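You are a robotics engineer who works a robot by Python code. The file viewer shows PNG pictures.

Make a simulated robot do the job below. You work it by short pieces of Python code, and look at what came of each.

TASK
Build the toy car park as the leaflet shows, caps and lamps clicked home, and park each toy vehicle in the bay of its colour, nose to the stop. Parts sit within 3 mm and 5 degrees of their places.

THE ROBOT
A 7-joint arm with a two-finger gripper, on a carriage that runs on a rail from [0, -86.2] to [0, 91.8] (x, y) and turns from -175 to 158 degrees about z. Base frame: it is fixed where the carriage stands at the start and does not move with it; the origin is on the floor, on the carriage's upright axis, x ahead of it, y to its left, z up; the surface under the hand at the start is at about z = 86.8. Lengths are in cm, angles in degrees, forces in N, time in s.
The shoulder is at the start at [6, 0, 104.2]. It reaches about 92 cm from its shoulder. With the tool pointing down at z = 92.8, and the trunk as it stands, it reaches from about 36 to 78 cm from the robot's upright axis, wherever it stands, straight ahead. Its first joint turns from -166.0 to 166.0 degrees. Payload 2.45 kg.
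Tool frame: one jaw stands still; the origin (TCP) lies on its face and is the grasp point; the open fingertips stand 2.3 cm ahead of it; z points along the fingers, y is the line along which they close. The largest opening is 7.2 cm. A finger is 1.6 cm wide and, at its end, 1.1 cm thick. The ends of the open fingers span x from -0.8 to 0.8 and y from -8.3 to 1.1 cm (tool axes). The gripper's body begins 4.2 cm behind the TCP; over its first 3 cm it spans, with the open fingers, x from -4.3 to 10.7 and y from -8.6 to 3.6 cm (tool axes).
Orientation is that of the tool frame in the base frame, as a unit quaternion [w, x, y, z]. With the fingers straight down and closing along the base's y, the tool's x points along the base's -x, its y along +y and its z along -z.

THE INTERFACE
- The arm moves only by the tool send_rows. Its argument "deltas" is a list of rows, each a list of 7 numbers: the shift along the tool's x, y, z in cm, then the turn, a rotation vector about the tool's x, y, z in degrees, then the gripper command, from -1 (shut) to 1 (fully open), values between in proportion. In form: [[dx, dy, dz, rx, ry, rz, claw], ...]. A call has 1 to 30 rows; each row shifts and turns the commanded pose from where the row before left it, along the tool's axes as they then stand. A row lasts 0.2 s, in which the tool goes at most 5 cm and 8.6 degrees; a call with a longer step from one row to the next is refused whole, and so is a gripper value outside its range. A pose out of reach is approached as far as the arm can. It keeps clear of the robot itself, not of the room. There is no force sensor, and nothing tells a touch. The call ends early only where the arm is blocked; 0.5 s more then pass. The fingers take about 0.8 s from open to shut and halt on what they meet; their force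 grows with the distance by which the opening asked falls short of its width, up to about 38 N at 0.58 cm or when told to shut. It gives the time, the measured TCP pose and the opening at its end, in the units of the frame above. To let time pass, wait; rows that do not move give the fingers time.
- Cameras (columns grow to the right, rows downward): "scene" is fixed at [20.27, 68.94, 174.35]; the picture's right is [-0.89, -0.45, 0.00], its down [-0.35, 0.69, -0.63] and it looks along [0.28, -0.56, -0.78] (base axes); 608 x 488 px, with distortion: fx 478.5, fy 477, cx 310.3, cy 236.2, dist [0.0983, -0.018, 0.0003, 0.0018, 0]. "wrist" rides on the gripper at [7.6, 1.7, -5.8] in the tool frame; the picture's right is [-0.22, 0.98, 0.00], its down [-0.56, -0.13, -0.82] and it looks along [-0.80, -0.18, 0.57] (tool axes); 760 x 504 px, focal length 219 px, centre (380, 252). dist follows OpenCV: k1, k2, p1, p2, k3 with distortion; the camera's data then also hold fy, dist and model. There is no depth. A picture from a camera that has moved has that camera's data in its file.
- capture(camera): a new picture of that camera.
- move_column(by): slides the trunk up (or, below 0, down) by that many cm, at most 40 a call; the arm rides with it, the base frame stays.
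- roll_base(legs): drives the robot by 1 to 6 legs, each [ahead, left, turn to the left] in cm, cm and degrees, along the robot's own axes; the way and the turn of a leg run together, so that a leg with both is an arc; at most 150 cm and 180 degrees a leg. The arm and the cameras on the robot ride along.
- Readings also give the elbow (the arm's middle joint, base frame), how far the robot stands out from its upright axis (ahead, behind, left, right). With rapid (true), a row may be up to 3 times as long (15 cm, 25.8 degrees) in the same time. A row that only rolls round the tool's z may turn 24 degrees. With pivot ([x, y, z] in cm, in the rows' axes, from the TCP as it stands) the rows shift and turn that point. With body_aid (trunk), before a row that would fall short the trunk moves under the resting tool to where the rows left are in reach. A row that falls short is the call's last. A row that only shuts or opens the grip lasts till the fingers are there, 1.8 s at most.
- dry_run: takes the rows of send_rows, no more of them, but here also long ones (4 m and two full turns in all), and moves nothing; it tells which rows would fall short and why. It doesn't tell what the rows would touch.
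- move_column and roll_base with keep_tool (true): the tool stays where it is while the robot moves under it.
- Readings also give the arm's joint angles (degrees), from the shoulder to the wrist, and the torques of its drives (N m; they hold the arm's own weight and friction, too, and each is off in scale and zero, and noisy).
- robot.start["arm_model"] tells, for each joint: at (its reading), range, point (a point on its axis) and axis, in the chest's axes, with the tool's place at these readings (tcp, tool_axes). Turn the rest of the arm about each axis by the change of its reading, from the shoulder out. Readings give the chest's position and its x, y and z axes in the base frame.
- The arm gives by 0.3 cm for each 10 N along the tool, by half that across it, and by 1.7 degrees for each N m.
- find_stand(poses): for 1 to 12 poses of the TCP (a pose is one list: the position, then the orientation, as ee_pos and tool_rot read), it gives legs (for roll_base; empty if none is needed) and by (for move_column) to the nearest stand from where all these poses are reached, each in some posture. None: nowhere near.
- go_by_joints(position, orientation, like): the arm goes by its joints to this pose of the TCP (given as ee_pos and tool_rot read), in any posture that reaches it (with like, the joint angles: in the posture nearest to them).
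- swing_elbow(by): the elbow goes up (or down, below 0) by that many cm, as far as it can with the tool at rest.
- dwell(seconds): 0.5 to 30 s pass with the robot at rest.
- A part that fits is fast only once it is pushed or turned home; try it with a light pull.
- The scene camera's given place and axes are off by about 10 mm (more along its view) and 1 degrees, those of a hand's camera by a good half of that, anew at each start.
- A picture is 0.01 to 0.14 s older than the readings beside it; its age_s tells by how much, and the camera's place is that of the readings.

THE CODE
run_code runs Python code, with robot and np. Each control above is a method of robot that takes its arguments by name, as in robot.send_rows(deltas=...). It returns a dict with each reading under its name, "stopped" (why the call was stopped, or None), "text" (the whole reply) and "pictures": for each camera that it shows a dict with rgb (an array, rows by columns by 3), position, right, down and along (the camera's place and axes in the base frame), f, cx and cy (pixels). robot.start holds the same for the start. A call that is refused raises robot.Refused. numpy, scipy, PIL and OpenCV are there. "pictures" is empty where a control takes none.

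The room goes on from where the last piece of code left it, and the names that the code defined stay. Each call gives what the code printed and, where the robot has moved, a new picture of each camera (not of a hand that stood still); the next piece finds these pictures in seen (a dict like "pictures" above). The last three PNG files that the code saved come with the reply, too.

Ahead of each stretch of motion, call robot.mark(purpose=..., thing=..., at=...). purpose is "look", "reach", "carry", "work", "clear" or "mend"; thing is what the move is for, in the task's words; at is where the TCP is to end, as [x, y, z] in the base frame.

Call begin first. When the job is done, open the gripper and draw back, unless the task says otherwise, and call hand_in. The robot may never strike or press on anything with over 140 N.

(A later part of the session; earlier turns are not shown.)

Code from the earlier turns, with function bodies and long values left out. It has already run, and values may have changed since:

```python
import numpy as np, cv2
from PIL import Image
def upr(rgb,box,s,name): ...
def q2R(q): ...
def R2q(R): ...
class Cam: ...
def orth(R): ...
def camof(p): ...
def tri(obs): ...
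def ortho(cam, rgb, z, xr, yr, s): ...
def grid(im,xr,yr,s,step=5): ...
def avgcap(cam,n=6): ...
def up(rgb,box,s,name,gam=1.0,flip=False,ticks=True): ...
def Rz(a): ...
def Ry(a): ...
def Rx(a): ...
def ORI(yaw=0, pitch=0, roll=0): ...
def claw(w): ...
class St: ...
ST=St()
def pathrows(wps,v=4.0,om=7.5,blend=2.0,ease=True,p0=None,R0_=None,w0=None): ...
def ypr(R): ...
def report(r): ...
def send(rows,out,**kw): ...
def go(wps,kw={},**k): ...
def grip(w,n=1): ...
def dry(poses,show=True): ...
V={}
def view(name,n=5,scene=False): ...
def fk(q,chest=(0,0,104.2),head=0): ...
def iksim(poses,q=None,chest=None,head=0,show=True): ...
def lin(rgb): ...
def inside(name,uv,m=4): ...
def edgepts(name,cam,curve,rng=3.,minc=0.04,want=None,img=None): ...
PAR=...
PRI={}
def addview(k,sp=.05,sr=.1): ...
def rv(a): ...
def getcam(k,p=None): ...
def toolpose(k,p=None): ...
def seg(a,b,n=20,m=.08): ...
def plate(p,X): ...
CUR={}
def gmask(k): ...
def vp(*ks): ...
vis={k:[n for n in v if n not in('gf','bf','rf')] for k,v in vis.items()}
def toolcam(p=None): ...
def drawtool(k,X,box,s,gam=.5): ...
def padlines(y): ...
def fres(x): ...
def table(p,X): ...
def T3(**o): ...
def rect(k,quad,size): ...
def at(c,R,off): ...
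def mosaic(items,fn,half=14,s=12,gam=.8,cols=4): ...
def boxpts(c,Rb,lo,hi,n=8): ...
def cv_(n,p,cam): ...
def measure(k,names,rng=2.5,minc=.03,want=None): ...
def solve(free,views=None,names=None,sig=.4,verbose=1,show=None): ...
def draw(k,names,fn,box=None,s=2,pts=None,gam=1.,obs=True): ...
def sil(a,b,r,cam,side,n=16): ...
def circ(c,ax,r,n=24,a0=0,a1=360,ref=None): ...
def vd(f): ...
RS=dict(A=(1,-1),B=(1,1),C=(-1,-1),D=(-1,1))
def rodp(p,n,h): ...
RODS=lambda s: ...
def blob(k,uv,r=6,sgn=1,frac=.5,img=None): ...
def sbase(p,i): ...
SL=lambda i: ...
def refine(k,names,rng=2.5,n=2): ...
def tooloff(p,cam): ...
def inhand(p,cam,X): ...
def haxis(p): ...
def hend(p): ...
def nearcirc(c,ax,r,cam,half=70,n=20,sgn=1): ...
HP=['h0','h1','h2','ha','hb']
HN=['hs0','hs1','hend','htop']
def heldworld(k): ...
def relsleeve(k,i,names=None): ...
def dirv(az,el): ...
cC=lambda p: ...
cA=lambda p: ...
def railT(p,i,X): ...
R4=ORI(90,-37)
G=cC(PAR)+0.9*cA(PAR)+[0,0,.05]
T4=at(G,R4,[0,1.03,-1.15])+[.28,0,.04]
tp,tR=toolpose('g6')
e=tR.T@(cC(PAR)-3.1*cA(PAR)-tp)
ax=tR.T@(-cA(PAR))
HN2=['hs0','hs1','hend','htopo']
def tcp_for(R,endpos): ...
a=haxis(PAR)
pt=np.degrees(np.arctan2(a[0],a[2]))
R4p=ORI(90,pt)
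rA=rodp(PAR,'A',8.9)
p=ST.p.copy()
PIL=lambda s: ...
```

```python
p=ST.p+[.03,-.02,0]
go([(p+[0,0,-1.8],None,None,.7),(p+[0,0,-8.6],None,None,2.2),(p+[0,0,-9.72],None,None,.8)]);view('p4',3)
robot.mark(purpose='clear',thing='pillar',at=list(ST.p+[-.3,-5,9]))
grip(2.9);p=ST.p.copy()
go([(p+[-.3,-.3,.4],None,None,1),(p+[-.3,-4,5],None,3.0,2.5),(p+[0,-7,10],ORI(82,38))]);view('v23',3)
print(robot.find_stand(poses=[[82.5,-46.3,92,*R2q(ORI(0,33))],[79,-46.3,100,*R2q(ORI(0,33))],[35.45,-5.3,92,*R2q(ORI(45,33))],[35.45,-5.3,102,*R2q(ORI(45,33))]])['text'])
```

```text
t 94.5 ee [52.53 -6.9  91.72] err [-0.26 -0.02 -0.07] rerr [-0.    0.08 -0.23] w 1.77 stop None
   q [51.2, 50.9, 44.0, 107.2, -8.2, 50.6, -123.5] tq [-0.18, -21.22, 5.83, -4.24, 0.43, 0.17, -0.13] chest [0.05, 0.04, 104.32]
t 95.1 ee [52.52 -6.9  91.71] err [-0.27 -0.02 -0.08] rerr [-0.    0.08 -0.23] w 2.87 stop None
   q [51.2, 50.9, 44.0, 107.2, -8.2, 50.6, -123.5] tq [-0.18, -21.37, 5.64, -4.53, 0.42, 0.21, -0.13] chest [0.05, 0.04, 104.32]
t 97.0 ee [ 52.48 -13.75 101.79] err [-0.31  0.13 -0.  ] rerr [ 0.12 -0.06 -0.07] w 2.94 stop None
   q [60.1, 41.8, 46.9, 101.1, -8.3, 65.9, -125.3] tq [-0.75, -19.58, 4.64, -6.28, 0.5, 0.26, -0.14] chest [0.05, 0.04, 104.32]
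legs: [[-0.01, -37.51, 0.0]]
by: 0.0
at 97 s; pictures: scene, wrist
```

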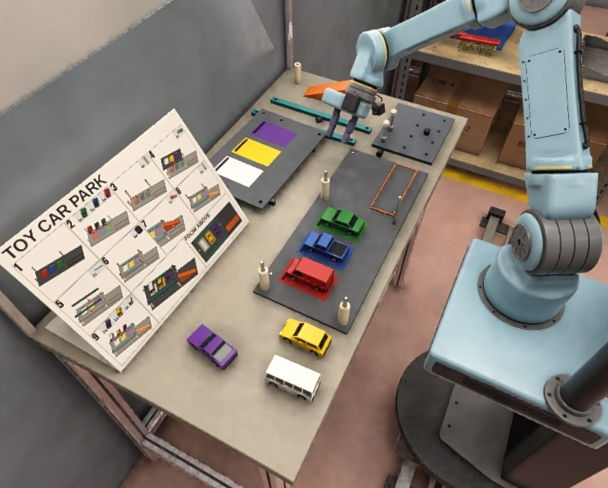

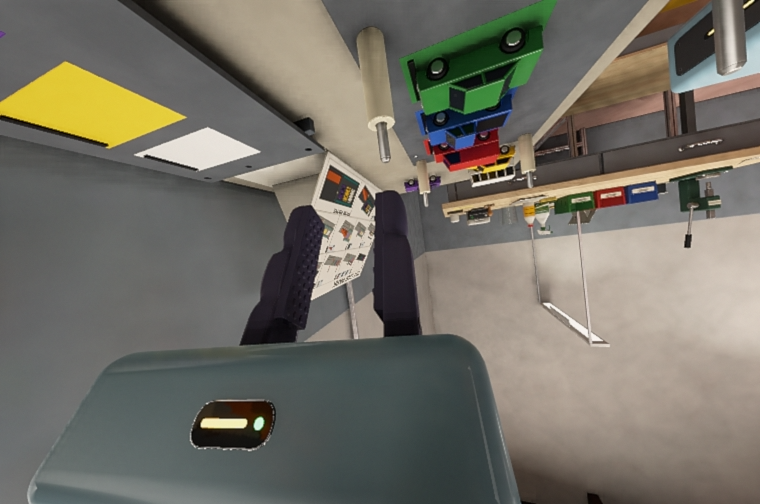

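```python
tc=toolcam()
def planeview(k,x,yr,zr,s):
    ys=np.arange(yr[0],yr[1],1/s);zs=np.arange(zr[0],zr[1],1/s);Z,Y=np.meshgrid(zs,ys,indexing='ij')
    uv=tc.proj(np.stack([np.full_like(Y,x),Y,Z],-1)).astype(np.float32)
    im=cv2.remap(V[k]['rgb'],uv[...,0],uv[...,1],cv2.INTER_CUBIC);im=np.ascontiguousarray((255*(im/255.)**.6).astype(np.uint8))
    for y in np.arange(np.ceil(yr[0]),yr[1]): c=int((y-yr[0])*s);im[:,c]=(0,255,255);cv2.putText(im,'%g'%y,(c+2,12),0,.45,(255,255,0),1)
    for z in np.arange(np.ceil(zr[0]),zr[1]): c=int((z-zr[0])*s);im[c]=(0,255,255);cv2.putText(im,'%g'%z,(2,c-2),0,.45,(255,255,0),1)
    return im
Image.fromarray(np.hstack([planeview('v18',.8,(-5.5,3),(-5,3),90),planeview('v18',1.9,(-2,5),(-8,0),90)])).save('a.png')
print('wall foot',getcam('v18').onz(np.array([[160,168.],[300,132]]),0))
Image.fromarray(np.vstack([up(V['v22']['rgb'],(130,30,290,170),8,None,gam=.6),up(V['v21']['rgb'],(40,220,400,350),1280/360,None,gam=.6)[:,:1280]])).save('b.png')
up(V['v17']['rgb'],(400,160,700,300),5,'c.png',gam=.6)
```

```text
wall foot [[  90.14 -173.19   -0.  ]
 [  89.66  -93.17    0.  ]]
at 97 s; pictures: a.png, b.png, c.png
```

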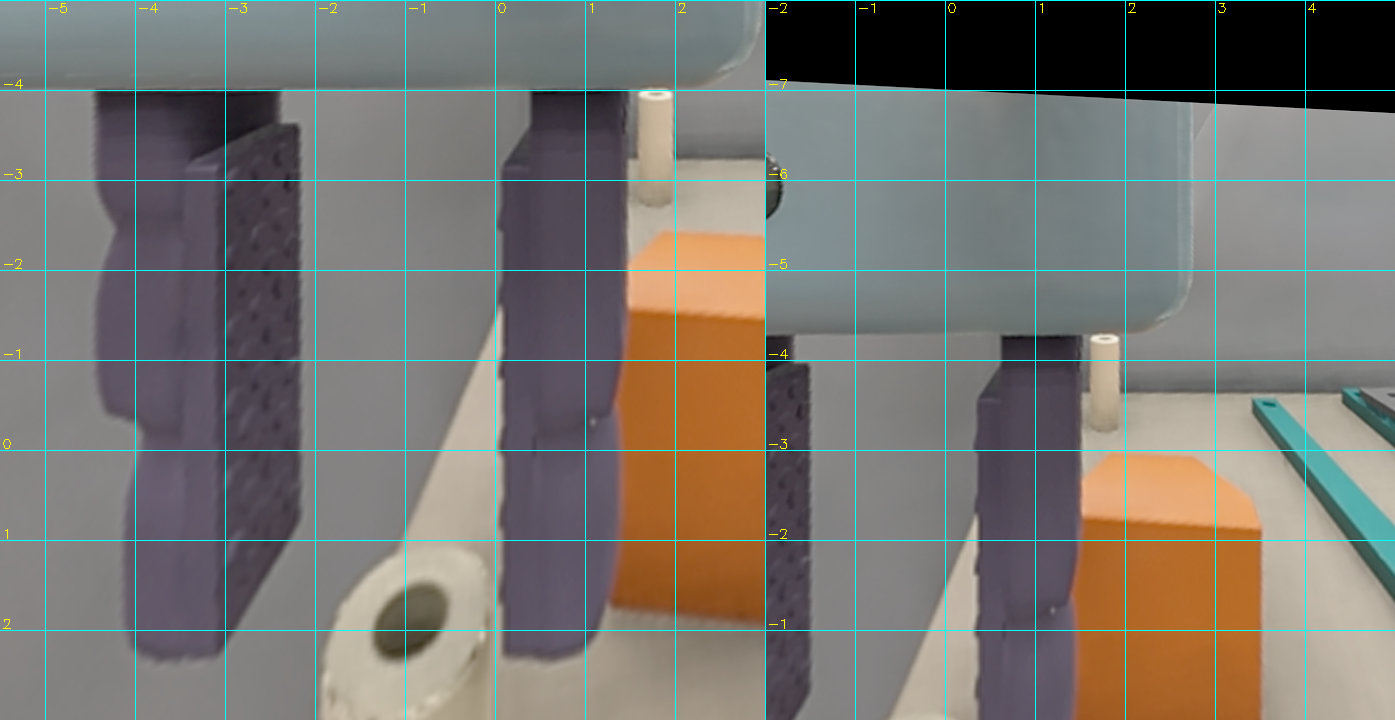

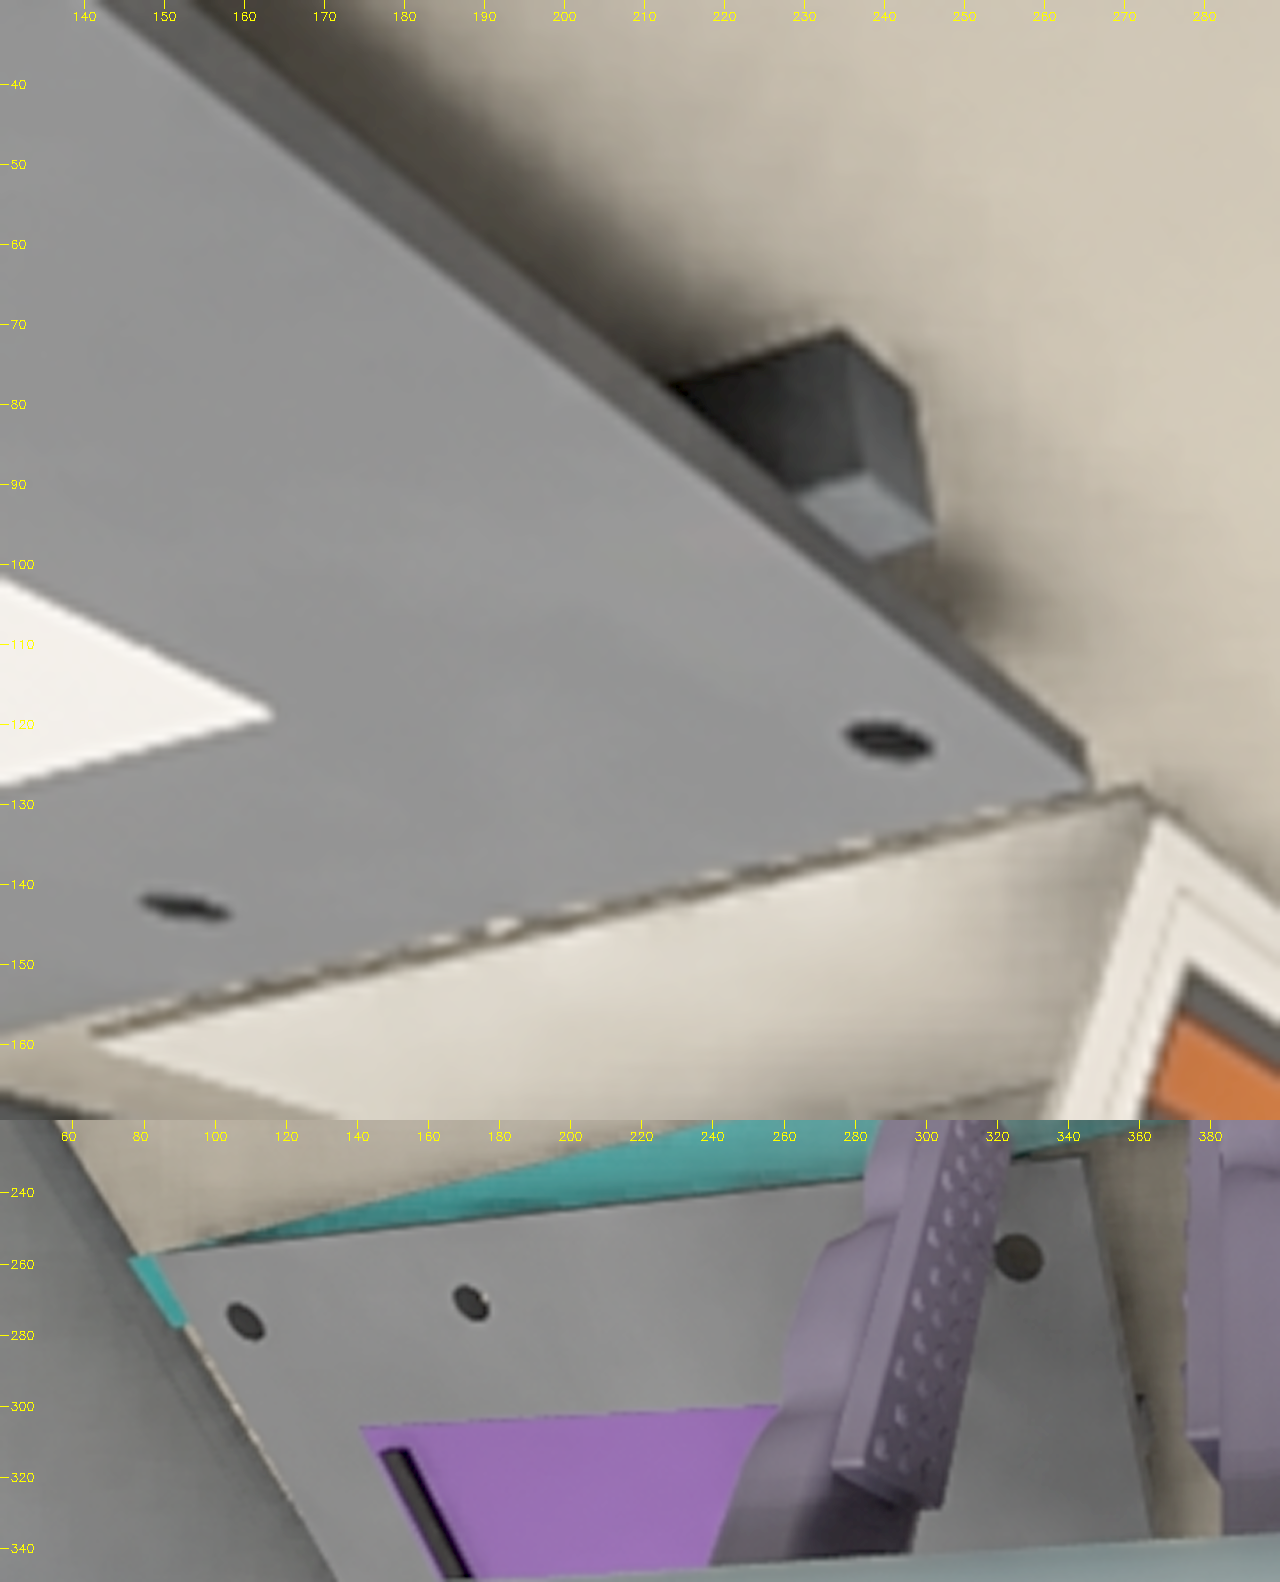

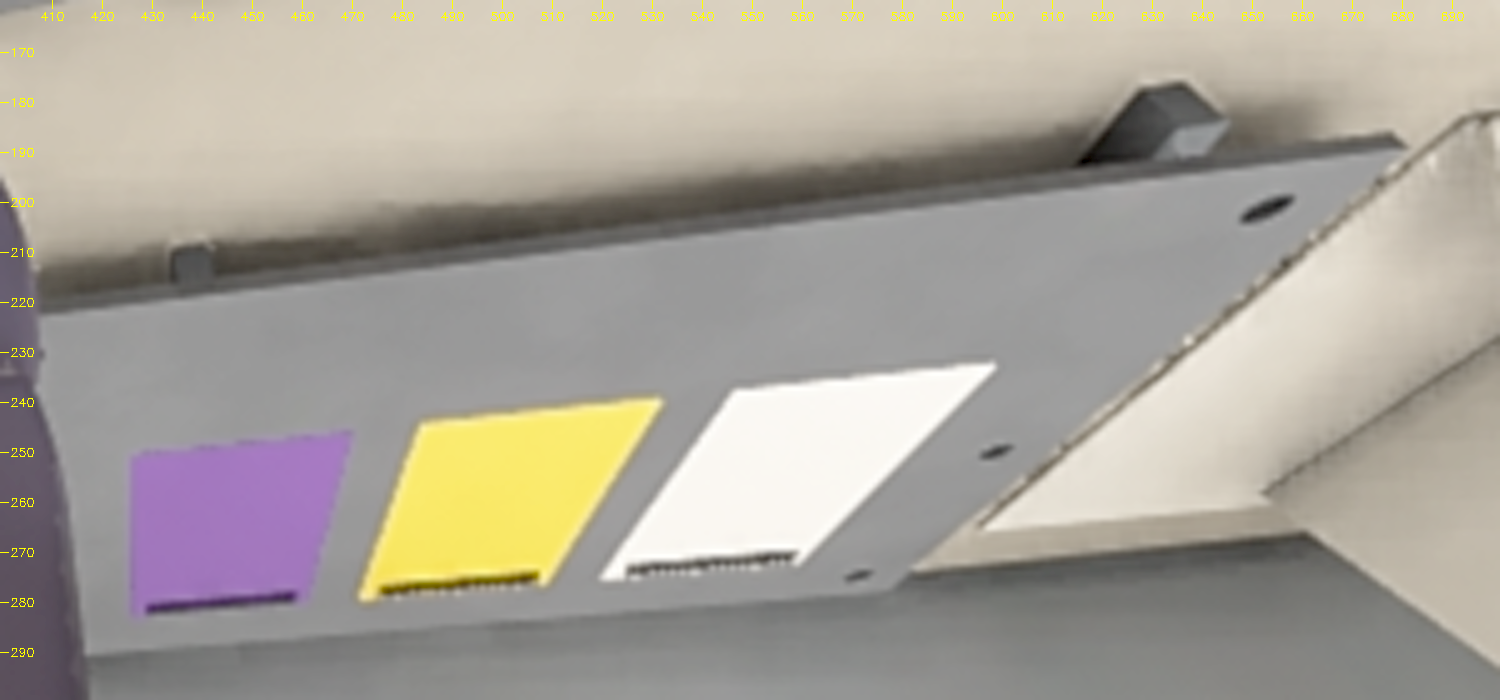

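```python
PAR.update(d0=74.2,d1=-11.78,d2=88.22,da=0.,db=0.,dc=-2.77,dth=.55,dxf=10.75,dxn=-10.75,dyl=16.2,dyr=-16.2,dbx=1.8,dby=0.,l1x=3.0,l1y=-14.5,l2x=1.,l2y=14.5,dho=.48,lho=.42)
def deckR(p): return Rz(p['dc'])@Ry(p['db'])@Rx(p['da'])
def deckT(p,X): return np.asarray(X,float)@deckR(p).T+[p['d0'],p['d1'],p['d2']]
DL={}  # curves in the deck frame (top face z=0)
for nm,j in(('P',-1),('Y',0),('W',1)):
    for e,(a,b) in dict(n=((-1,-1),(-1,1)),f=((1,-1),(1,1)),l=((-1,1),(1,1)),r=((-1,-1),(1,-1))).items():
        DL[nm+e]=(lambda p,j=j,a=a,b=b: seg([p['dbx']+a[0]*5.61,p['dby']+j*8.5+a[1]*3.31,0],[p['dbx']+b[0]*5.61,p['dby']+j*8.5+b[1]*3.31,0],14))
for sfx,zz in(('',0),('b',1)):
    DL['df'+sfx]=lambda p,zz=zz: seg([p['dxf'],p['dyr'],-zz*p['dth']],[p['dxf'],p['dyl'],-zz*p['dth']],40,.02)
    DL['dn'+sfx]=lambda p,zz=zz: seg([p['dxn'],p['dyr'],-zz*p['dth']],[p['dxn'],p['dyl'],-zz*p['dth']],40,.02)
    DL['dl'+sfx]=lambda p,zz=zz: seg([p['dxn'],p['dyl'],-zz*p['dth']],[p['dxf'],p['dyl'],-zz*p['dth']],30,.03)
    DL['dr'+sfx]=lambda p,zz=zz: seg([p['dxn'],p['dyr'],-zz*p['dth']],[p['dxf'],p['dyr'],-zz*p['dth']],30,.03)
    for n in RS: DL['dh'+n+sfx]=lambda p,n=n,zz=zz: circ([9*RS[n][0],14.5*RS[n][1],-zz*p['dth']],[0,0,1],p['dho'],16)
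for i in(1,2): DL['lh%d'%i]=lambda p,i=i: circ([p['l%dx'%i],p['l%dy'%i],0],[0,0,1],p['lho'],16)
for n in DL: CUR[n]=lambda p,n=n: deckT(p,DL[n](p))
def todeck(X): return (np.array(X)-[PAR['d0'],PAR['d1'],PAR['d2']])@deckR(PAR)
for k,uv in(('v21',(172,271)),('v22',(152.5,143)),('v21',(108.5,276)),('v22',(240.5,122)),('v22',(163.5,119)),('v21',(141,305.5)),('v22',(266,127.5)),('v21',(344,230.5))):
    print(k,todeck(getcam(k).onz(np.array(uv,float),88.22)))
```

```text
v21 [  3.1  -14.51   0.  ]
v22 [ 0.95 14.38  0.  ]
v21 [  9.08 -14.53   0.  ]
v22 [-9.01 14.39  0.  ]
v22 [-3.78 11.76  0.  ]
v21 [  7.46 -11.82   0.  ]
v22 [-10.5   16.07   0.  ]
v21 [-10.43 -16.2    0.  ]
at 97 s; pictures: none, as the robot has not moved
```

```python
PAR.update(d1=-11.83,dxf=10.5,dxn=-10.5,l1x=3.05,l2x=1.0,l1y=-14.5,l2y=14.5)
DB=[a+b for a in'PYW' for b in'nlr']
refine('v23',PIL('ABD')+['pf','gf','gr','pn','upA0','upA1'],3,3)
dvis={'v21':['Pr','dhC','dhA','lh1','dr','dn'],'v22':['Wn','Wl','dhD','lh2','dn','dnb','dl'],'v23':['Wn','Wl','Wr','Yn','Yl','Yr','dhD','lh2','dhB','dn','dnb'],'v0':['Wn','Wl','Wr','Yn','Yl','dhD','dhC','dr','dl','df'],'v17':DB+['dhD','dn','dnb','dl'],'v18':['dhC','Pn','Pr','Pl','dn','dr','drb'],'S0':DB+['dn','dr','df']}
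DP=['d0','d1','d2','da','db','dc'];DD=['dth','dxf','dxn','dyl','dyr','dbx','dby','l1x','l1y','l2x','l2y','dho','lho']
for rng in(3,2,1.5):
    for k in dvis: measure(k,dvis[k],rng if k in('v21','v22','v23','v18') else 1.5,.025)
    solve(['d0','d1','d2','dc']+DD,names=set(sum(dvis.values(),[])),verbose=2*(rng==1.5))
draw('v23',dvis['v23'],'a.png',box=(0,0,380,220),s=4,gam=.7)
```

```text
v23_0=0.08(0.02) v23_1=-0.11(0.03) v23_2=0.09(0.04) v23_3=0.09(0.08) v23_4=0.14(0.06) v23_5=0.05(0.03)
v23 TCP [ 52.49 -13.81 101.82] -cmd [-0.3   0.07  0.03] rot [ 0.01  0.05 -0.07]
d0=74.25(0.01) d1=-11.79(0.01) d2=88.21(0.01) dc=-2.61(0.02) dth=0.59(0.01) dxf=10.84(0.07) dxn=-10.51(0.01) dyl=16.20(0.02) dyr=-16.20(0.01) dbx=1.77(0.01) dby=-0.01(0.01) l1x=3.03(0.02) l1y=-14.50(0.02) l2x=0.97(0.03) l2y=14.43(0.03) dho=0.44(0.01) lho=0.39(0.01)
  v21 Pr:0.3/13 dhC:-0.3/9 dhA:-0.1/16 lh1:-0.1/16 dr:0.0/24 dn:-0.3/8
  v22 Wn:0.3/14 Wl:-0.4/14 dhD:0.2/16 lh2:0.1/16 dn:0.3/15 dnb:0.3/12 dl:0.0/26
  v23 Wn:-0.2/14 Wl:0.4/14 Wr:-0.2/14 Yn:-0.3/14 Yl:0.1/14 Yr:-0.4/10 dhD:0.2/16 lh2:0.3/11 dhB:-0.2/14 dn:-0.1/25 dnb:-0.2/24
  v0 Wn:0.1/14 Wl:0.1/14 Wr:-0.3/14 Yn:0.1/11 Yl:0.1/14 dhD:0.2/16 dhC:0.3/16 dr:-0.1/25 dl:-0.1/29 df:-0.6/23
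  v17 Pn:-0.2/14 Pl:0.0/14 Pr:0.1/14 Yn:0.1/14 Yl:0.2/14 Yr:-0.1/14 Wn:0.2/14 Wl:0.1/14 Wr:-0.3/14 dhD:0.1/16 dn:0.2/36 dnb:0.1/33 dl:0.3/26
  v18 dhC:-0.0/16 Pn:-0.4/11 Pr:0.1/14 Pl:0.3/12 dr:-0.2/29 drb:0.0/8
  S0 Pn:-0.0/14 Pl:0.2/12 Pr:0.1/14 Yn:0.1/14 Yl:0.3/14 Yr:-0.0/14 Wn:0.2/14 Wl:0.3/12 Wr:0.0/14 dn:-0.0/40 dr:0.1/29 df:1.3/30
at 97 s; pictures: a.png
```

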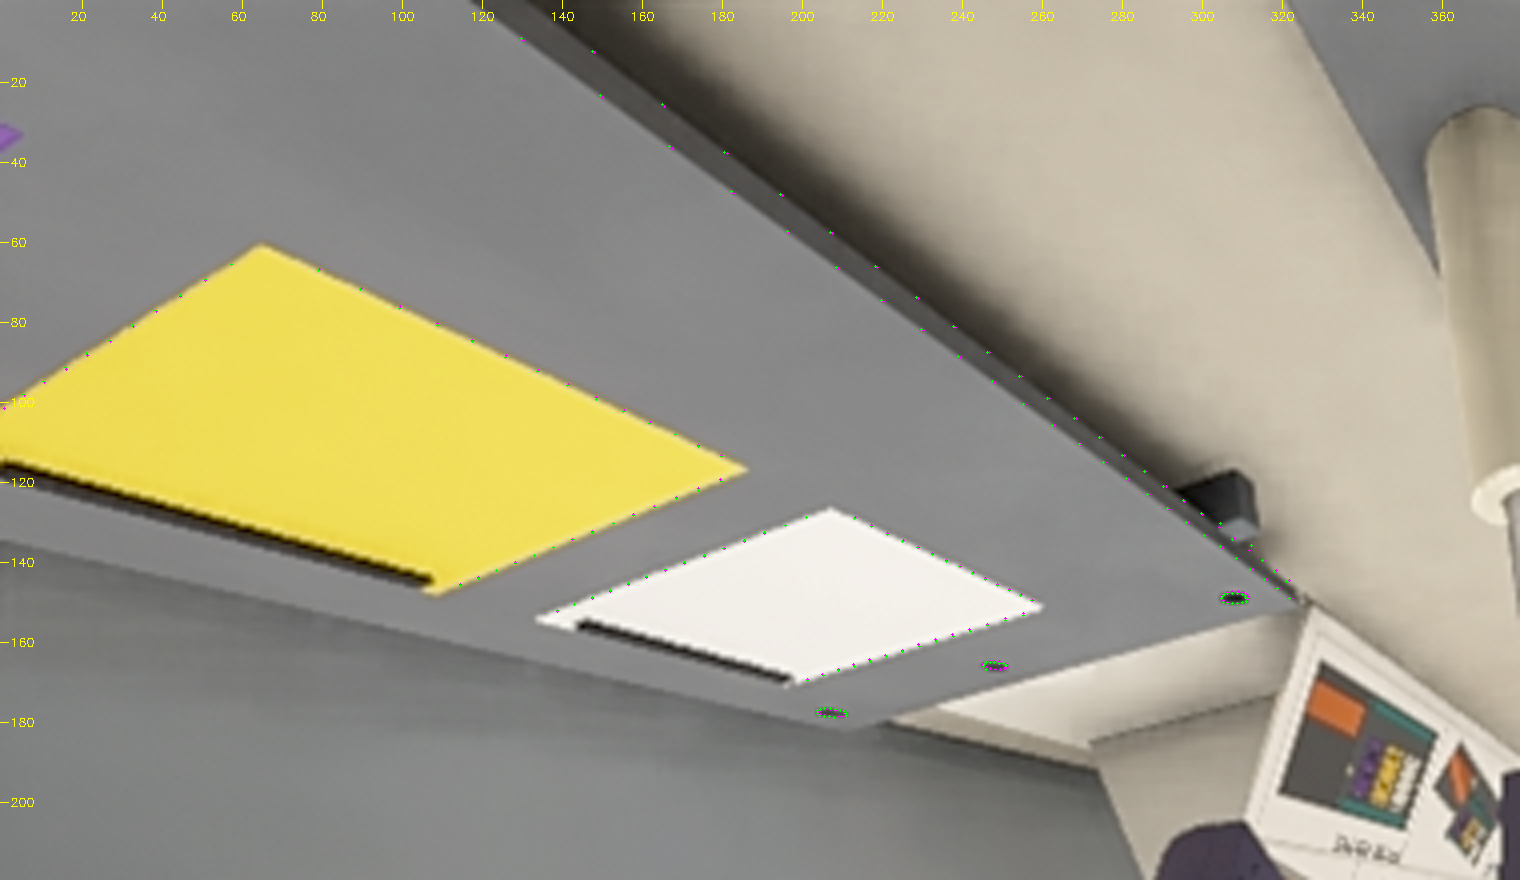

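```python
def HOR(yaw,tilt,roll=0):
    # fingers along +x (yaw), tipped down by tilt; fixed jaw underneath
    Rh=np.array([[0,0,1.],[-1,0,0],[0,-1,0]]);return Rz(yaw)@Ry(tilt)@Rx(roll)@Rh
print(HOR(0,0),np.linalg.det(HOR(0,0)))
print('rack',getcam('v18').onz(np.array([200,105.]),0))
a=T3(v0=(252.8,191.5),S0=(356,108.3));b=T3(v0=(303,242),S0=(303,95.7));print(T3(v0=(240.5,216),S0=(358,88.5)))
for by in(-37.5,-42):
  ch=[0,by,104.3];o=np.array([0,by,0])
  R3=ORI(-25,33)
  iksim([((68,-44,101),ORI(20,35)),(at((82.5,-47.3,90.6),R3,[0,1,-8]),R3),(at((82.5,-47.3,90.6),R3,[0,1,-1]),R3),((79,-45,100),R3),((35.45,-6.2,102),ORI(60,33)),((35.45,-6.2,92),ORI(60,33)),((42,-14,102),ORI(60,40)),((55,-15,100),HOR(10,35)),((62.5,-13.5,88.2),HOR(10,23)),((63,-13.5,97),HOR(10,0)),((35,6.5,97),HOR(13,0)),((35,6.5,93),HOR(13,0))],chest=ch);print()
```

```text
[[ 0.  0.  1.]
 [-1.  0.  0.]
 [ 0. -1.  0.]] 1.0
rack [  70.67 -127.53    0.  ]
[ 61.15 -43.58  86.03] [array([-0. ,  0.2]), array([0.1, 0.1])]
[ 77.67 -41.76  86.26] [array([ 0.1, -0.4]), array([-0.1, -0.3])]
[ 61.3  -43.82  92.42] [array([-0.1,  0.2]), array([0. , 0.1])]
[ 61.3  -43.82  92.42]
[ 68. -44. 101.] [20. 35. -0.] q [ 22.  37.  17.  97.  19.  21. -58.] elb [ 32. -47. 135.] err 0.0 
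[ 78.97 -44.55  97.31] [-25.  33.  -0.] q [-14.  56. -34.  69.  19.  35.  -3.] elb [ 41. -31. 124.] err 0.0 
[ 82.43 -46.16  91.44] [-25.  33.  -0.] q [-10.  66. -33.  58.  20.  36.  -2.] elb [ 44. -33. 118.] err 0.0 
[ 79. -45. 100.] [-25.  33.  -0.] q [-14.  55. -35.  68.  17.  39.  -4.] elb [ 40. -31. 125.] err 0.0 
[ 35.45  -6.2  102.  ] [60. 33.  0.] q [-13.  16.  34. 135.  20.  -0. -36.] elb [ 19. -32. 142.] err 0.0 
[35.45 -6.2  92.  ] [60. 33.  0.] q [-16.  33.  32. 139.  23. -23. -32.] elb [ 29. -29. 137.] err 0.0 
[ 42. -14. 102.] [60. 40. -0.] q [ 25.  25.  60. 137.   1.  -5. -33.] elb [ 25. -43. 140.] err 0.0 
[ 55. -15. 100.] [100.   0. -55.] q [-50.  30. -25. 127.  24. -32. -75.] elb [ 22. -20. 138.] err 0.0 
[ 62.5 -13.5  88.2] [100.   0. -67.] q [-43.  55. -20. 115.  31. -59. -61.] elb [ 33. -14. 125.] err 0.0 
[ 63.  -13.5  97. ] [100.  -0. -90.] q [-46.  52. -23. 118.  46. -85. -53.] elb [ 31. -14. 126.] err 0.0 
[35.   6.5 97. ] [103.  -0. -90.] q [-83.  49. -11. 123.  92. -95. -66.] elb [ 11.  -5. 128.] err 0.0 
[35.   6.5 93. ] [103.  -0. -90.] q [-83.  55. -11. 121.  93. -96. -61.] elb [ 11.  -3. 125.] err 0.0 

[ 68. -44. 101.] [20. 35. -0.] q [ 16.  36.  14.  99.  21.  19. -54.] elb [ 32. -48. 135.] err 0.0 
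[ 78.97 -44.55  97.31] [-25.  33.  -0.] q [-20.  57. -38.  69.  20.  37.  -0.] elb [ 40. -32. 124.] err 0.0 
[ 82.43 -46.16  91.44] [-25.  33.  -0.] q [-15.  67. -36.  59.  21.  37.   1.] elb [ 44. -34. 118.] err 0.0 
[ 79. -45. 100.] [-25.  33.  -0.] q [-19.  56. -39.  68.  18.  40.  -1.] elb [ 40. -33. 125.] err 0.0 
[ 35.45  -6.2  102.  ] [60. 33.  0.] q [-32.  18.  19. 129.  19.   2. -32.] elb [ 19. -33. 142.] err 0.0 
[35.45 -6.2  92.  ] [60. 33.  0.] q [-29.  33.  24. 133.  21. -19. -27.] elb [ 27. -29. 137.] err 0.0 
[ 42. -14. 102.] [60. 40. -0.] q [ 11.  24.  50. 133.   1.  -6. -27.] elb [ 25. -43. 140.] err 0.0 
[ 55. -15. 100.] [100.   0. -55.] q [-65.  36. -39. 122.  17. -25. -63.] elb [ 19. -19. 135.] err 0.0 
[ 62.5 -13.5  88.2] [100.   0. -67.] q [-58.  60. -34. 110.  30. -49. -51.] elb [ 28. -12. 122.] err 0.0 
[ 63.  -13.5  97. ] [100.  -0. -90.] q [-63.  60. -41. 113.  47. -72. -46.] elb [ 25. -11. 122.] err 0.0 
[35.   6.5 97. ] [103.  -0. -90.] q [-101.   57.  -35.  115.   91.  -69.  -74.] elb [  1.  -7. 124.] err 0.0 
[35.   6.5 93. ] [103.  -0. -90.] q [-101.   62.  -34.  113.   92.  -70.  -70.] elb [  1.  -5. 120.] err 0.0
at 97 s; pictures: none, as the robot has not moved
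```

```python
ch=[0,-38,104.3];R3=ORI(-25,33)
for yw in(-25,0):
  iksim([((68,-44,101),ORI(20,35)),(at((82.5,-47.3,90.6),R3,[0,1,-8]),R3),(at((82.5,-47.3,90.6),R3,[0,1,-1]),R3),((79,-45,100),R3),((35.45,-6.2,102),ORI(yw,33)),((35.45,-6.2,92),ORI(yw,33)),((33,-8,102),ORI(yw,33)),((55,-15,100),HOR(10,35)),((62.5,-13.5,88.2),HOR(10,23)),((63,-13.5,97),HOR(10,0)),((35,6.5,97),HOR(13,0)),((35,6.5,93),HOR(13,0))],chest=ch);print()
```

```text
[ 68. -44. 101.] [20. 35. -0.] q [ 22.  36.  16.  97.  19.  21. -58.] elb [ 32. -47. 135.] err 0.0 
[ 78.97 -44.55  97.31] [-25.  33.  -0.] q [-15.  56. -35.  69.  19.  35.  -3.] elb [ 41. -31. 124.] err 0.0 
[ 82.43 -46.16  91.44] [-25.  33.  -0.] q [-10.  66. -33.  58.  20.  36.  -2.] elb [ 44. -33. 118.] err 0.0 
[ 79. -45. 100.] [-25.  33.  -0.] q [-15.  55. -35.  68.  17.  39.  -4.] elb [ 40. -31. 125.] err 0.0 
[ 35.45  -6.2  102.  ] [-25.  33.  -0.] q [-113.   47.  -77.  121.   15.   41.   41.] elb [ -2.  -8. 131.] err 0.0 
[35.45 -6.2  92.  ] [-25.  33.  -0.] q [-105.   54.  -63.  124.   29.   26.   44.] elb [  1.  -5. 127.] err 0.0 
[ 33.  -8. 102.] [-25.  33.  -0.] q [-118.   46.  -80.  126.   15.   39.   42.] elb [ -4. -10. 132.] err 0.0 
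[ 55. -15. 100.] [100.   0. -55.] q [-79.  51. -68. 126. -24. -38.  -6.] elb [ 16.  -7. 129.] err 0.0 
[ 62.5 -13.5  88.2] [100.   0. -67.] q [-72.  78. -63. 115.   9. -53.  -5.] elb [ 22.  -1. 111.] err 0.0 
[ 63.  -13.5  97. ] [100.  -0. -90.] q [-76.  84. -73. 117.  34. -62.  -6.] elb [ 19.   0. 107.] err 0.0 
[35.   6.5 97. ] [103.  -0. -90.] q [-126.   93.  -80.  122.   46.  -14.  -31.] elb [-15.  -3. 102.] err 0.0 
[35.   6.5 93. ] [103.  -0. -90.] q [-126.   99.  -78.  120.   49.  -12.  -29.] elb [-15.  -3.  97.] err 0.0 

[ 68. -44. 101.] [20. 35. -0.] q [ 22.  36.  16.  97.  19.  21. -58.] elb [ 32. -47. 135.] err 0.0 
[ 78.97 -44.55  97.31] [-25.  33.  -0.] q [-15.  56. -35.  69.  19.  35.  -3.] elb [ 41. -31. 124.] err 0.0 
[ 82.43 -46.16  91.44] [-25.  33.  -0.] q [-10.  66. -33.  58.  20.  36.  -2.] elb [ 44. -33. 118.] err 0.0 
[ 79. -45. 100.] [-25.  33.  -0.] q [-15.  55. -35.  68.  17.  39.  -4.] elb [ 40. -31. 125.] err 0.0 
[ 35.45  -6.2  102.  ] [ 0. 33.  0.] q [-111.   35.  -69.  128.   20.   20.   25.] elb [  1. -14. 137.] err 0.0 
[35.45 -6.2  92.  ] [ 0. 33.  0.] q [-95.  41. -47. 132.  31.  -0.  29.] elb [  6.  -9. 133.] err 0.0 
[ 33.  -8. 102.] [ 0. 33.  0.] q [-117.   34.  -74.  133.   21.   18.   25.] elb [ -1. -15. 137.] err 0.0 
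[ 55. -15. 100.] [100.   0. -55.] q [-77.  47. -63. 126. -18. -35. -17.] elb [ 16.  -9. 131.] err 0.0 
[ 62.5 -13.5  88.2] [100.   0. -67.] q [-69.  74. -58. 115.  12. -52. -13.] elb [ 23.  -2. 114.] err 0.0 
[ 63.  -13.5  97. ] [100.  -0. -90.] q [-74.  79. -68. 117.  36. -64. -13.] elb [ 20.  -0. 111.] err 0.0 
[35.   6.5 97. ] [103.  -0. -90.] q [-125.   88.  -76.  122.   61.  -20.  -46.] elb [-14.  -2. 105.] err 0.0 
[35.   6.5 93. ] [103.  -0. -90.] q [-125.   94.  -74.  120.   65.  -18.  -45.] elb [-14.  -3. 101.] err 0.0
at 97 s; pictures: none, as the robot has not moved
```

```python
for yw in(100,115):
  iksim([((68,-44,101),ORI(20,35)),(at((82.5,-47.3,90.6),R3,[0,1,-8]),R3),(at((82.5,-47.3,90.6),R3,[0,1,-1]),R3),((79,-45,100),R3),((58,-28,103),ORI(45,33)),((35.45,-6.2,102),ORI(yw,33)),((35.45,-6.2,92),ORI(yw,33)),((37,-12,102),ORI(yw,33)),((57,-15,100),HOR(10,45)),((62.5,-13.5,88.2),HOR(10,23)),((63,-13.5,97),HOR(10,0)),((35,6.5,97),HOR(13,0)),((35,6.5,93),HOR(13,0))],chest=ch);print()
```

```text
[ 68. -44. 101.] [20. 35. -0.] q [ 22.  36.  16.  97.  19.  21. -58.] elb [ 32. -47. 135.] err 0.0 
[ 78.97 -44.55  97.31] [-25.  33.  -0.] q [-15.  56. -35.  69.  19.  35.  -3.] elb [ 41. -31. 124.] err 0.0 
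[ 82.43 -46.16  91.44] [-25.  33.  -0.] q [-10.  66. -33.  58.  20.  36.  -2.] elb [ 44. -33. 118.] err 0.0 
[ 79. -45. 100.] [-25.  33.  -0.] q [-15.  55. -35.  68.  17.  39.  -4.] elb [ 40. -31. 125.] err 0.0 
[ 58. -28. 103.] [45. 33.  0.] q [ 18.  27.  28. 113.  21.  22. -69.] elb [ 27. -43. 139.] err 0.0 
[ 35.45  -6.2  102.  ] [100.  33.   0.] q [  7.  27.  53. 127.  15.  24. -86.] elb [ 27. -37. 139.] err 0.0 
[35.45 -6.2  92.  ] [100.  33.   0.] q [  1.  41.  47. 130.  17.   5. -85.] elb [ 35. -36. 133.] err 0.0 
[ 37. -12. 102.] [100.  33.   0.] q [ 20.  27.  58. 130.  13.  27. -92.] elb [ 26. -42. 140.] err 0.0 
[ 57. -15. 100.] [100.  -0. -45.] q [-51.  32. -29. 119.   4. -11. -67.] elb [ 23. -20. 137.] err 0.0 
[ 62.5 -13.5  88.2] [100.   0. -67.] q [-51.  57. -30. 115.  28. -56. -52.] elb [ 30. -11. 123.] err 0.0 
[ 63.  -13.5  97. ] [100.  -0. -90.] q [-54.  56. -34. 117.  45. -80. -46.] elb [ 28. -10. 124.] err 0.0 
[35.   6.5 97. ] [103.  -0. -90.] q [-93.  51. -24. 122.  90. -83. -67.] elb [  6.  -4. 127.] err 0.0 
[35.   6.5 93. ] [103.  -0. -90.] q [-93.  57. -23. 120.  91. -84. -62.] elb [  6.  -2. 123.] err 0.0 

[ 68. -44. 101.] [20. 35. -0.] q [ 22.  36.  16.  97.  19.  21. -58.] elb [ 32. -47. 135.] err 0.0 
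[ 78.97 -44.55  97.31] [-25.  33.  -0.] q [-15.  56. -35.  69.  19.  35.  -3.] elb [ 41. -31. 124.] err 0.0 
[ 82.43 -46.16  91.44] [-25.  33.  -0.] q [-10.  66. -33.  58.  20.  36.  -2.] elb [ 44. -33. 118.] err 0.0 
[ 79. -45. 100.] [-25.  33.  -0.] q [-15.  55. -35.  68.  17.  39.  -4.] elb [ 40. -31. 125.] err 0.0 
[ 58. -28. 103.] [45. 33.  0.] q [ 18.  27.  28. 113.  21.  22. -69.] elb [ 27. -43. 139.] err 0.0 
[ 35.45  -6.2  102.  ] [115.  33.   0.] q [  7.  31.  54. 122.   6.  35. -96.] elb [ 29. -38. 138.] err 0.0 
[35.45 -6.2  92.  ] [115.  33.   0.] q [  1.  43.  47. 126.   6.  18. -94.] elb [ 36. -36. 132.] err 0.0 
[ 37. -12. 102.] [115.  33.   0.] q [  19.   30.   57.  125.    4.   38. -103.] elb [ 28. -42. 138.] err 0.0 
[ 57. -15. 100.] [100.  -0. -45.] q [-51.  32. -29. 119.   2. -11. -65.] elb [ 23. -20. 137.] err 0.0 
[ 62.5 -13.5  88.2] [100.   0. -67.] q [-51.  58. -31. 115.  28. -56. -51.] elb [ 30. -11. 123.] err 0.0 
[ 63.  -13.5  97. ] [100.  -0. -90.] q [-55.  57. -36. 117.  45. -80. -45.] elb [ 28. -10. 124.] err 0.0 
[35.   6.5 97. ] [103.  -0. -90.] q [-94.  52. -25. 122.  90. -81. -67.] elb [  5.  -4. 127.] err 0.0 
[35.   6.5 93. ] [103.  -0. -90.] q [-94.  58. -25. 120.  91. -82. -62.] elb [  5.  -2. 123.] err 0.0
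at 97 s; pictures: none, as the robot has not moved
```

```python
R3=ORI(-25,33);G3=np.array([82.47,-47.27,90.65]);T3p=at(G3,R3,[0,1.0,-1.0])
robot.mark(purpose='reach',thing='pillar in the far corner',at=list(T3p))
r=robot.roll_base(legs=[[0,-38,0]]);ST.last=r;print(r['text'])
```

```text
t: 99.5
ee_pos: [52.51, -51.11, 101.74]
tool_rot: [0.246, -0.62, 0.714, 0.214]
gripper_width: 2.94
joint angles: [60.0, 41.9, 46.8, 101.0, -8.3, 65.9, -125.3]
joint torques: [-0.35, -20.27, 5.07, -5.81, 0.56, 0.12, -0.09]
elbow: [23.03, -61.32, 132.84]
trunk travel left (down, up): [-52.5, 6.5]
robot x, y, heading: [0.2, -37.55, -0.1]
stands out: [60.1, 22.8, 150.4, 69.7]
chest position: [-0.05, -37.43, 104.21]
chest axes: [[1.0, 0.003, 0.0001], [-0.003, 1.0, -0.0001], [-0.0001, 0.0001, 1.0]]
at 99 s; pictures: scene, wrist
```

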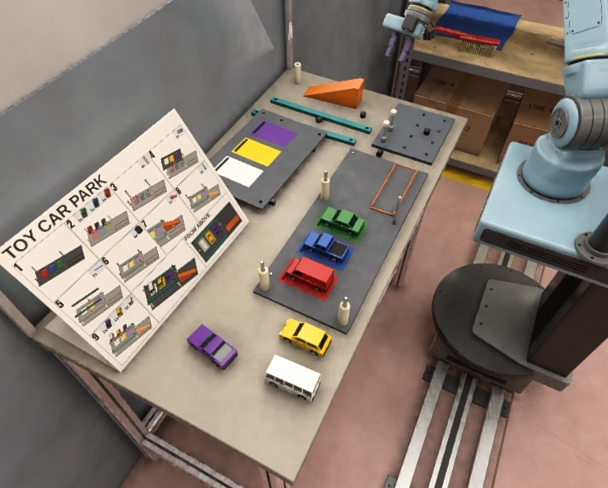

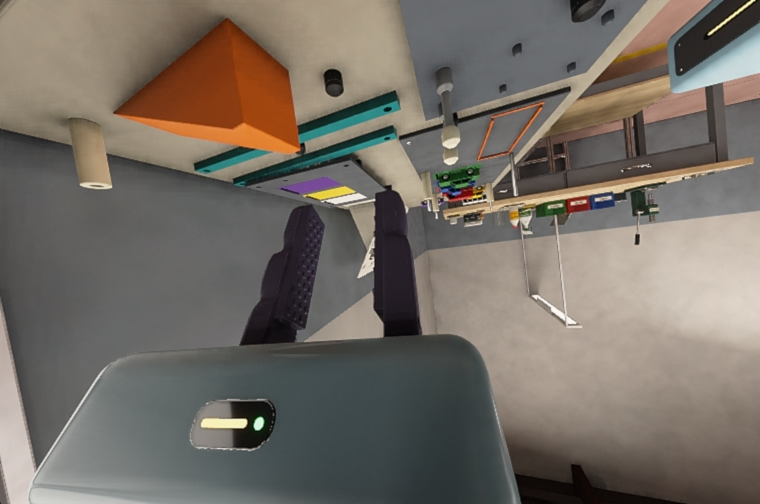

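```python
ST.p=ST.p+[0,-37.45,0]
view('v24',3)
path=[((66,-46,102),ORI(25,35)),(at(T3p,R3,[0,.45,-9])+[0,0,1],R3),(at(T3p,R3,[0,.45,-5]),R3,3.0,2)]
dry([(w[0],w[1]) for w in path]+[(T3p,R3),(T3p+[0,0,4],R3)])
go(path);view('v25');addview('v25',.1,.15)
draw('v25',SL(3)+['tr','r2tl','r2tr'],'a.png',box=(100,0,760,330),s=2.3,obs=False)
```

```text
every row is in reach
t 103.6 ee [ 79.95 -44.32  95.68] err [-0.17  0.25 -0.  ] rerr [-0.11 -0.17  0.05] w 2.94 stop None
   q [-12.5, 58.4, -31.8, 66.6, 16.2, 34.6, -0.3] tq [-0.11, -28.07, -4.83, -7.13, -0.18, -0.64, -0.11] chest [0.0, -37.6, 104.32]
at 104 s; pictures: scene, wrist, a.png
```

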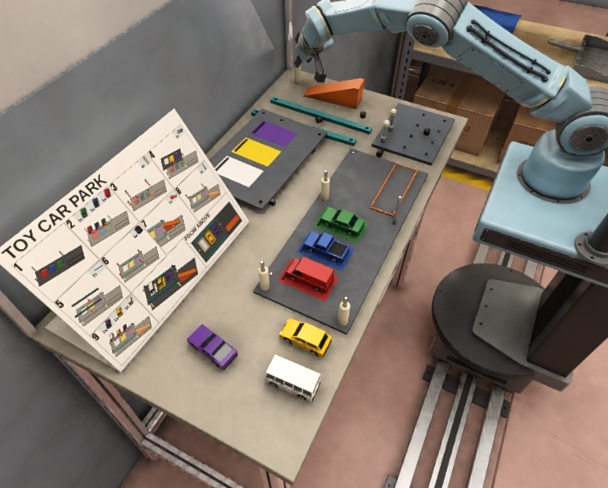

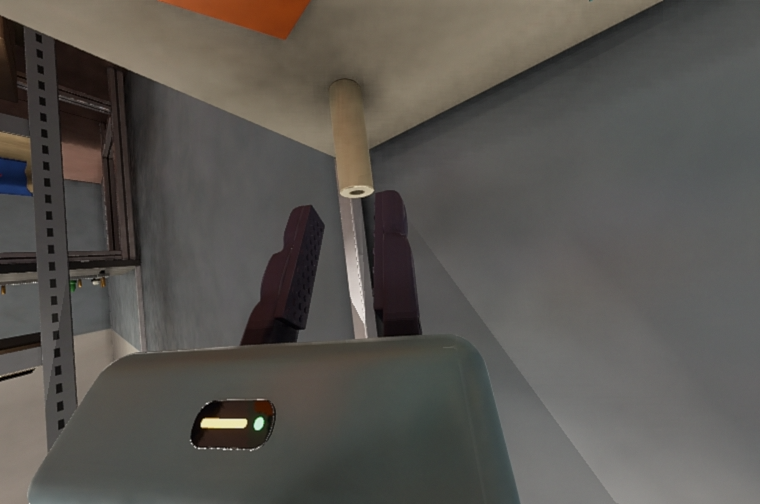

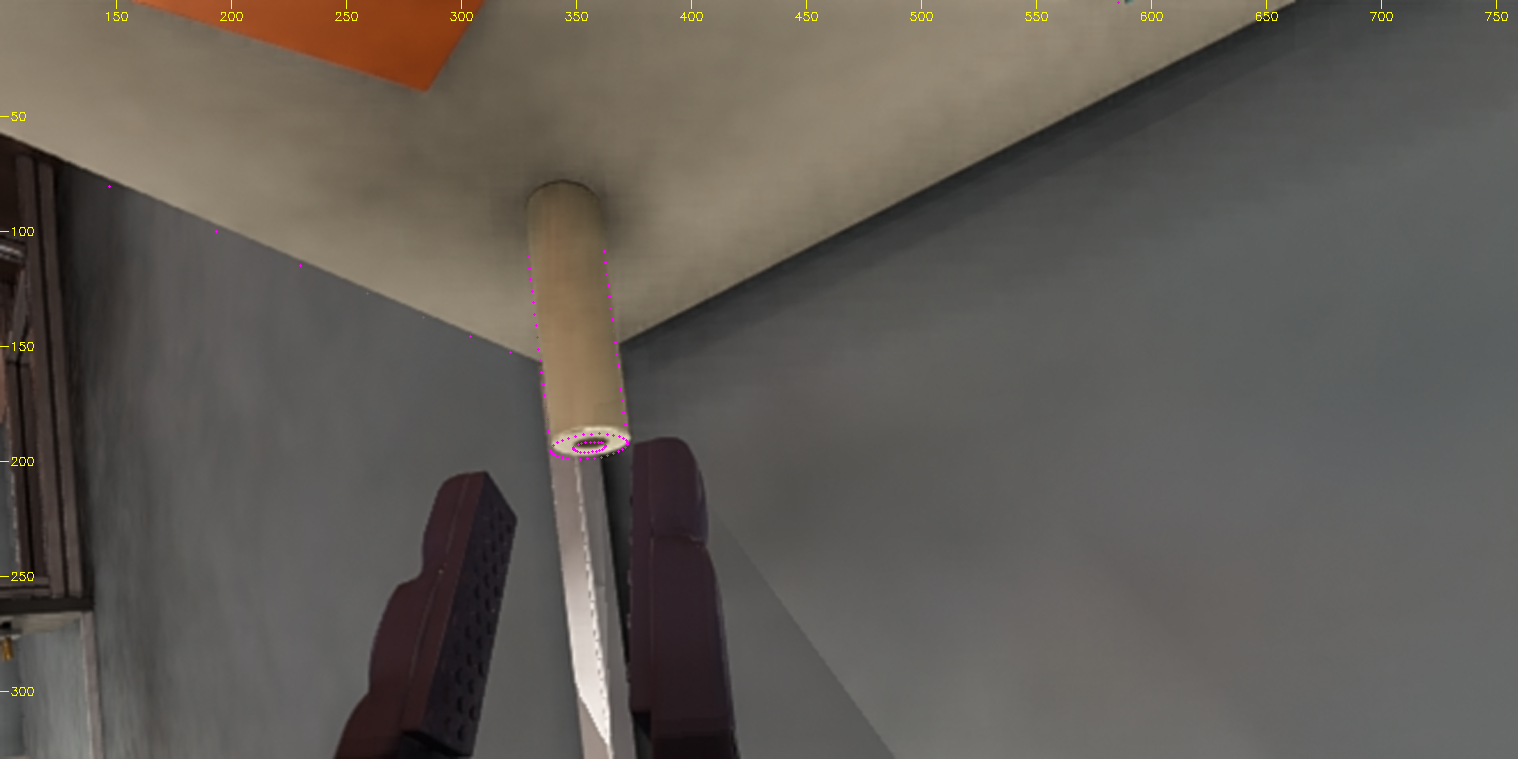

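```python
CUR['s3b']=vd(lambda p,cam: nearcirc(sbase(p,3),[0,0,1],1.,cam,60,14))
CUR['s3f']=vd(lambda p,cam: nearcirc(sbase(p,3)+[0,0,6.2],[0,0,1],1.,cam,80,14,sgn=-1))
for i in range(3): PRI['v25_%d'%i]=(0,.3)
tp,tR=refine('v25',['s3s0','s3s1','s3b','s3f','s3i'],3,3)
off=ST.p-tp
go([(at(T3p,R3,[0,.3,-1.2])+off,R3,2.8,1.8),(at(T3p,R3,[0,.03,0])+off,R3,2.5,.8)])
grip(1.4);view('g7');addview('g7',.1,.15)
PAR.update(hp=33.,ha=0,hb=0);PAR['h0'],PAR['h1'],PAR['h2']=R3.T@(sbase(PAR,3)-T3p);PAR['h1']=-.89;print(hend(PAR))
PRI['h0']=(PAR['h0'],.3);PRI['h2']=(PAR['h2'],.3);PRI['ha']=(0,.5);PRI['hb']=(0,.4)
for _ in range(3):
    measure('g7',HN2,(5,3,2)[_],.015);solve(HP,views=['g7'],names=HN2,verbose=2*(_==2))
draw('g7',HN2,'a.png',box=(280,80,440,290),s=6)
```

```text
v25_0=0.13(0.04) v25_1=-0.19(0.04) v25_2=0.04(0.03) v25_3=0.02(0.13) v25_4=-0.02(0.13) v25_5=-0.01(0.15)
v25 TCP [ 80.09 -44.54  95.71] -cmd [-0.03  0.04  0.03] rot [-0.12 -0.12 -0.02]
t 105.3 ee [ 82.07 -45.88  91.46] err [-0.38  0.26 -0.  ] rerr [-0.07  0.04  0.04] w 2.54 stop None
   q [-9.2, 65.0, -30.5, 59.2, 16.6, 35.0, 0.0] tq [0.1, -29.35, -4.54, -7.81, -0.08, -0.74, -0.18] chest [0.0, -37.6, 104.32]
t 106.3 ee [ 82.08 -45.89  91.44] err [-0.37  0.25 -0.02] rerr [-0.07  0.04  0.04] w 1.81 stop None
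   q [-9.1, 65.0, -30.5, 59.2, 16.6, 35.0, 0.0] tq [-0.18, -29.69, -4.54, -7.26, -0.1, -0.66, -0.12] chest [0.0, -37.6, 104.32]
[ 2.51 -0.89  4.86]
h0=2.29(0.01) h1=-0.94(0.01) h2=4.94(0.01) ha=-0.10(0.34) hb=0.11(0.37)
  g7 hs0:-0.0/15 hs1:0.0/20 hend:0.1/20 htopo:-0.0/7
at 106 s; pictures: scene, wrist, a.png
```

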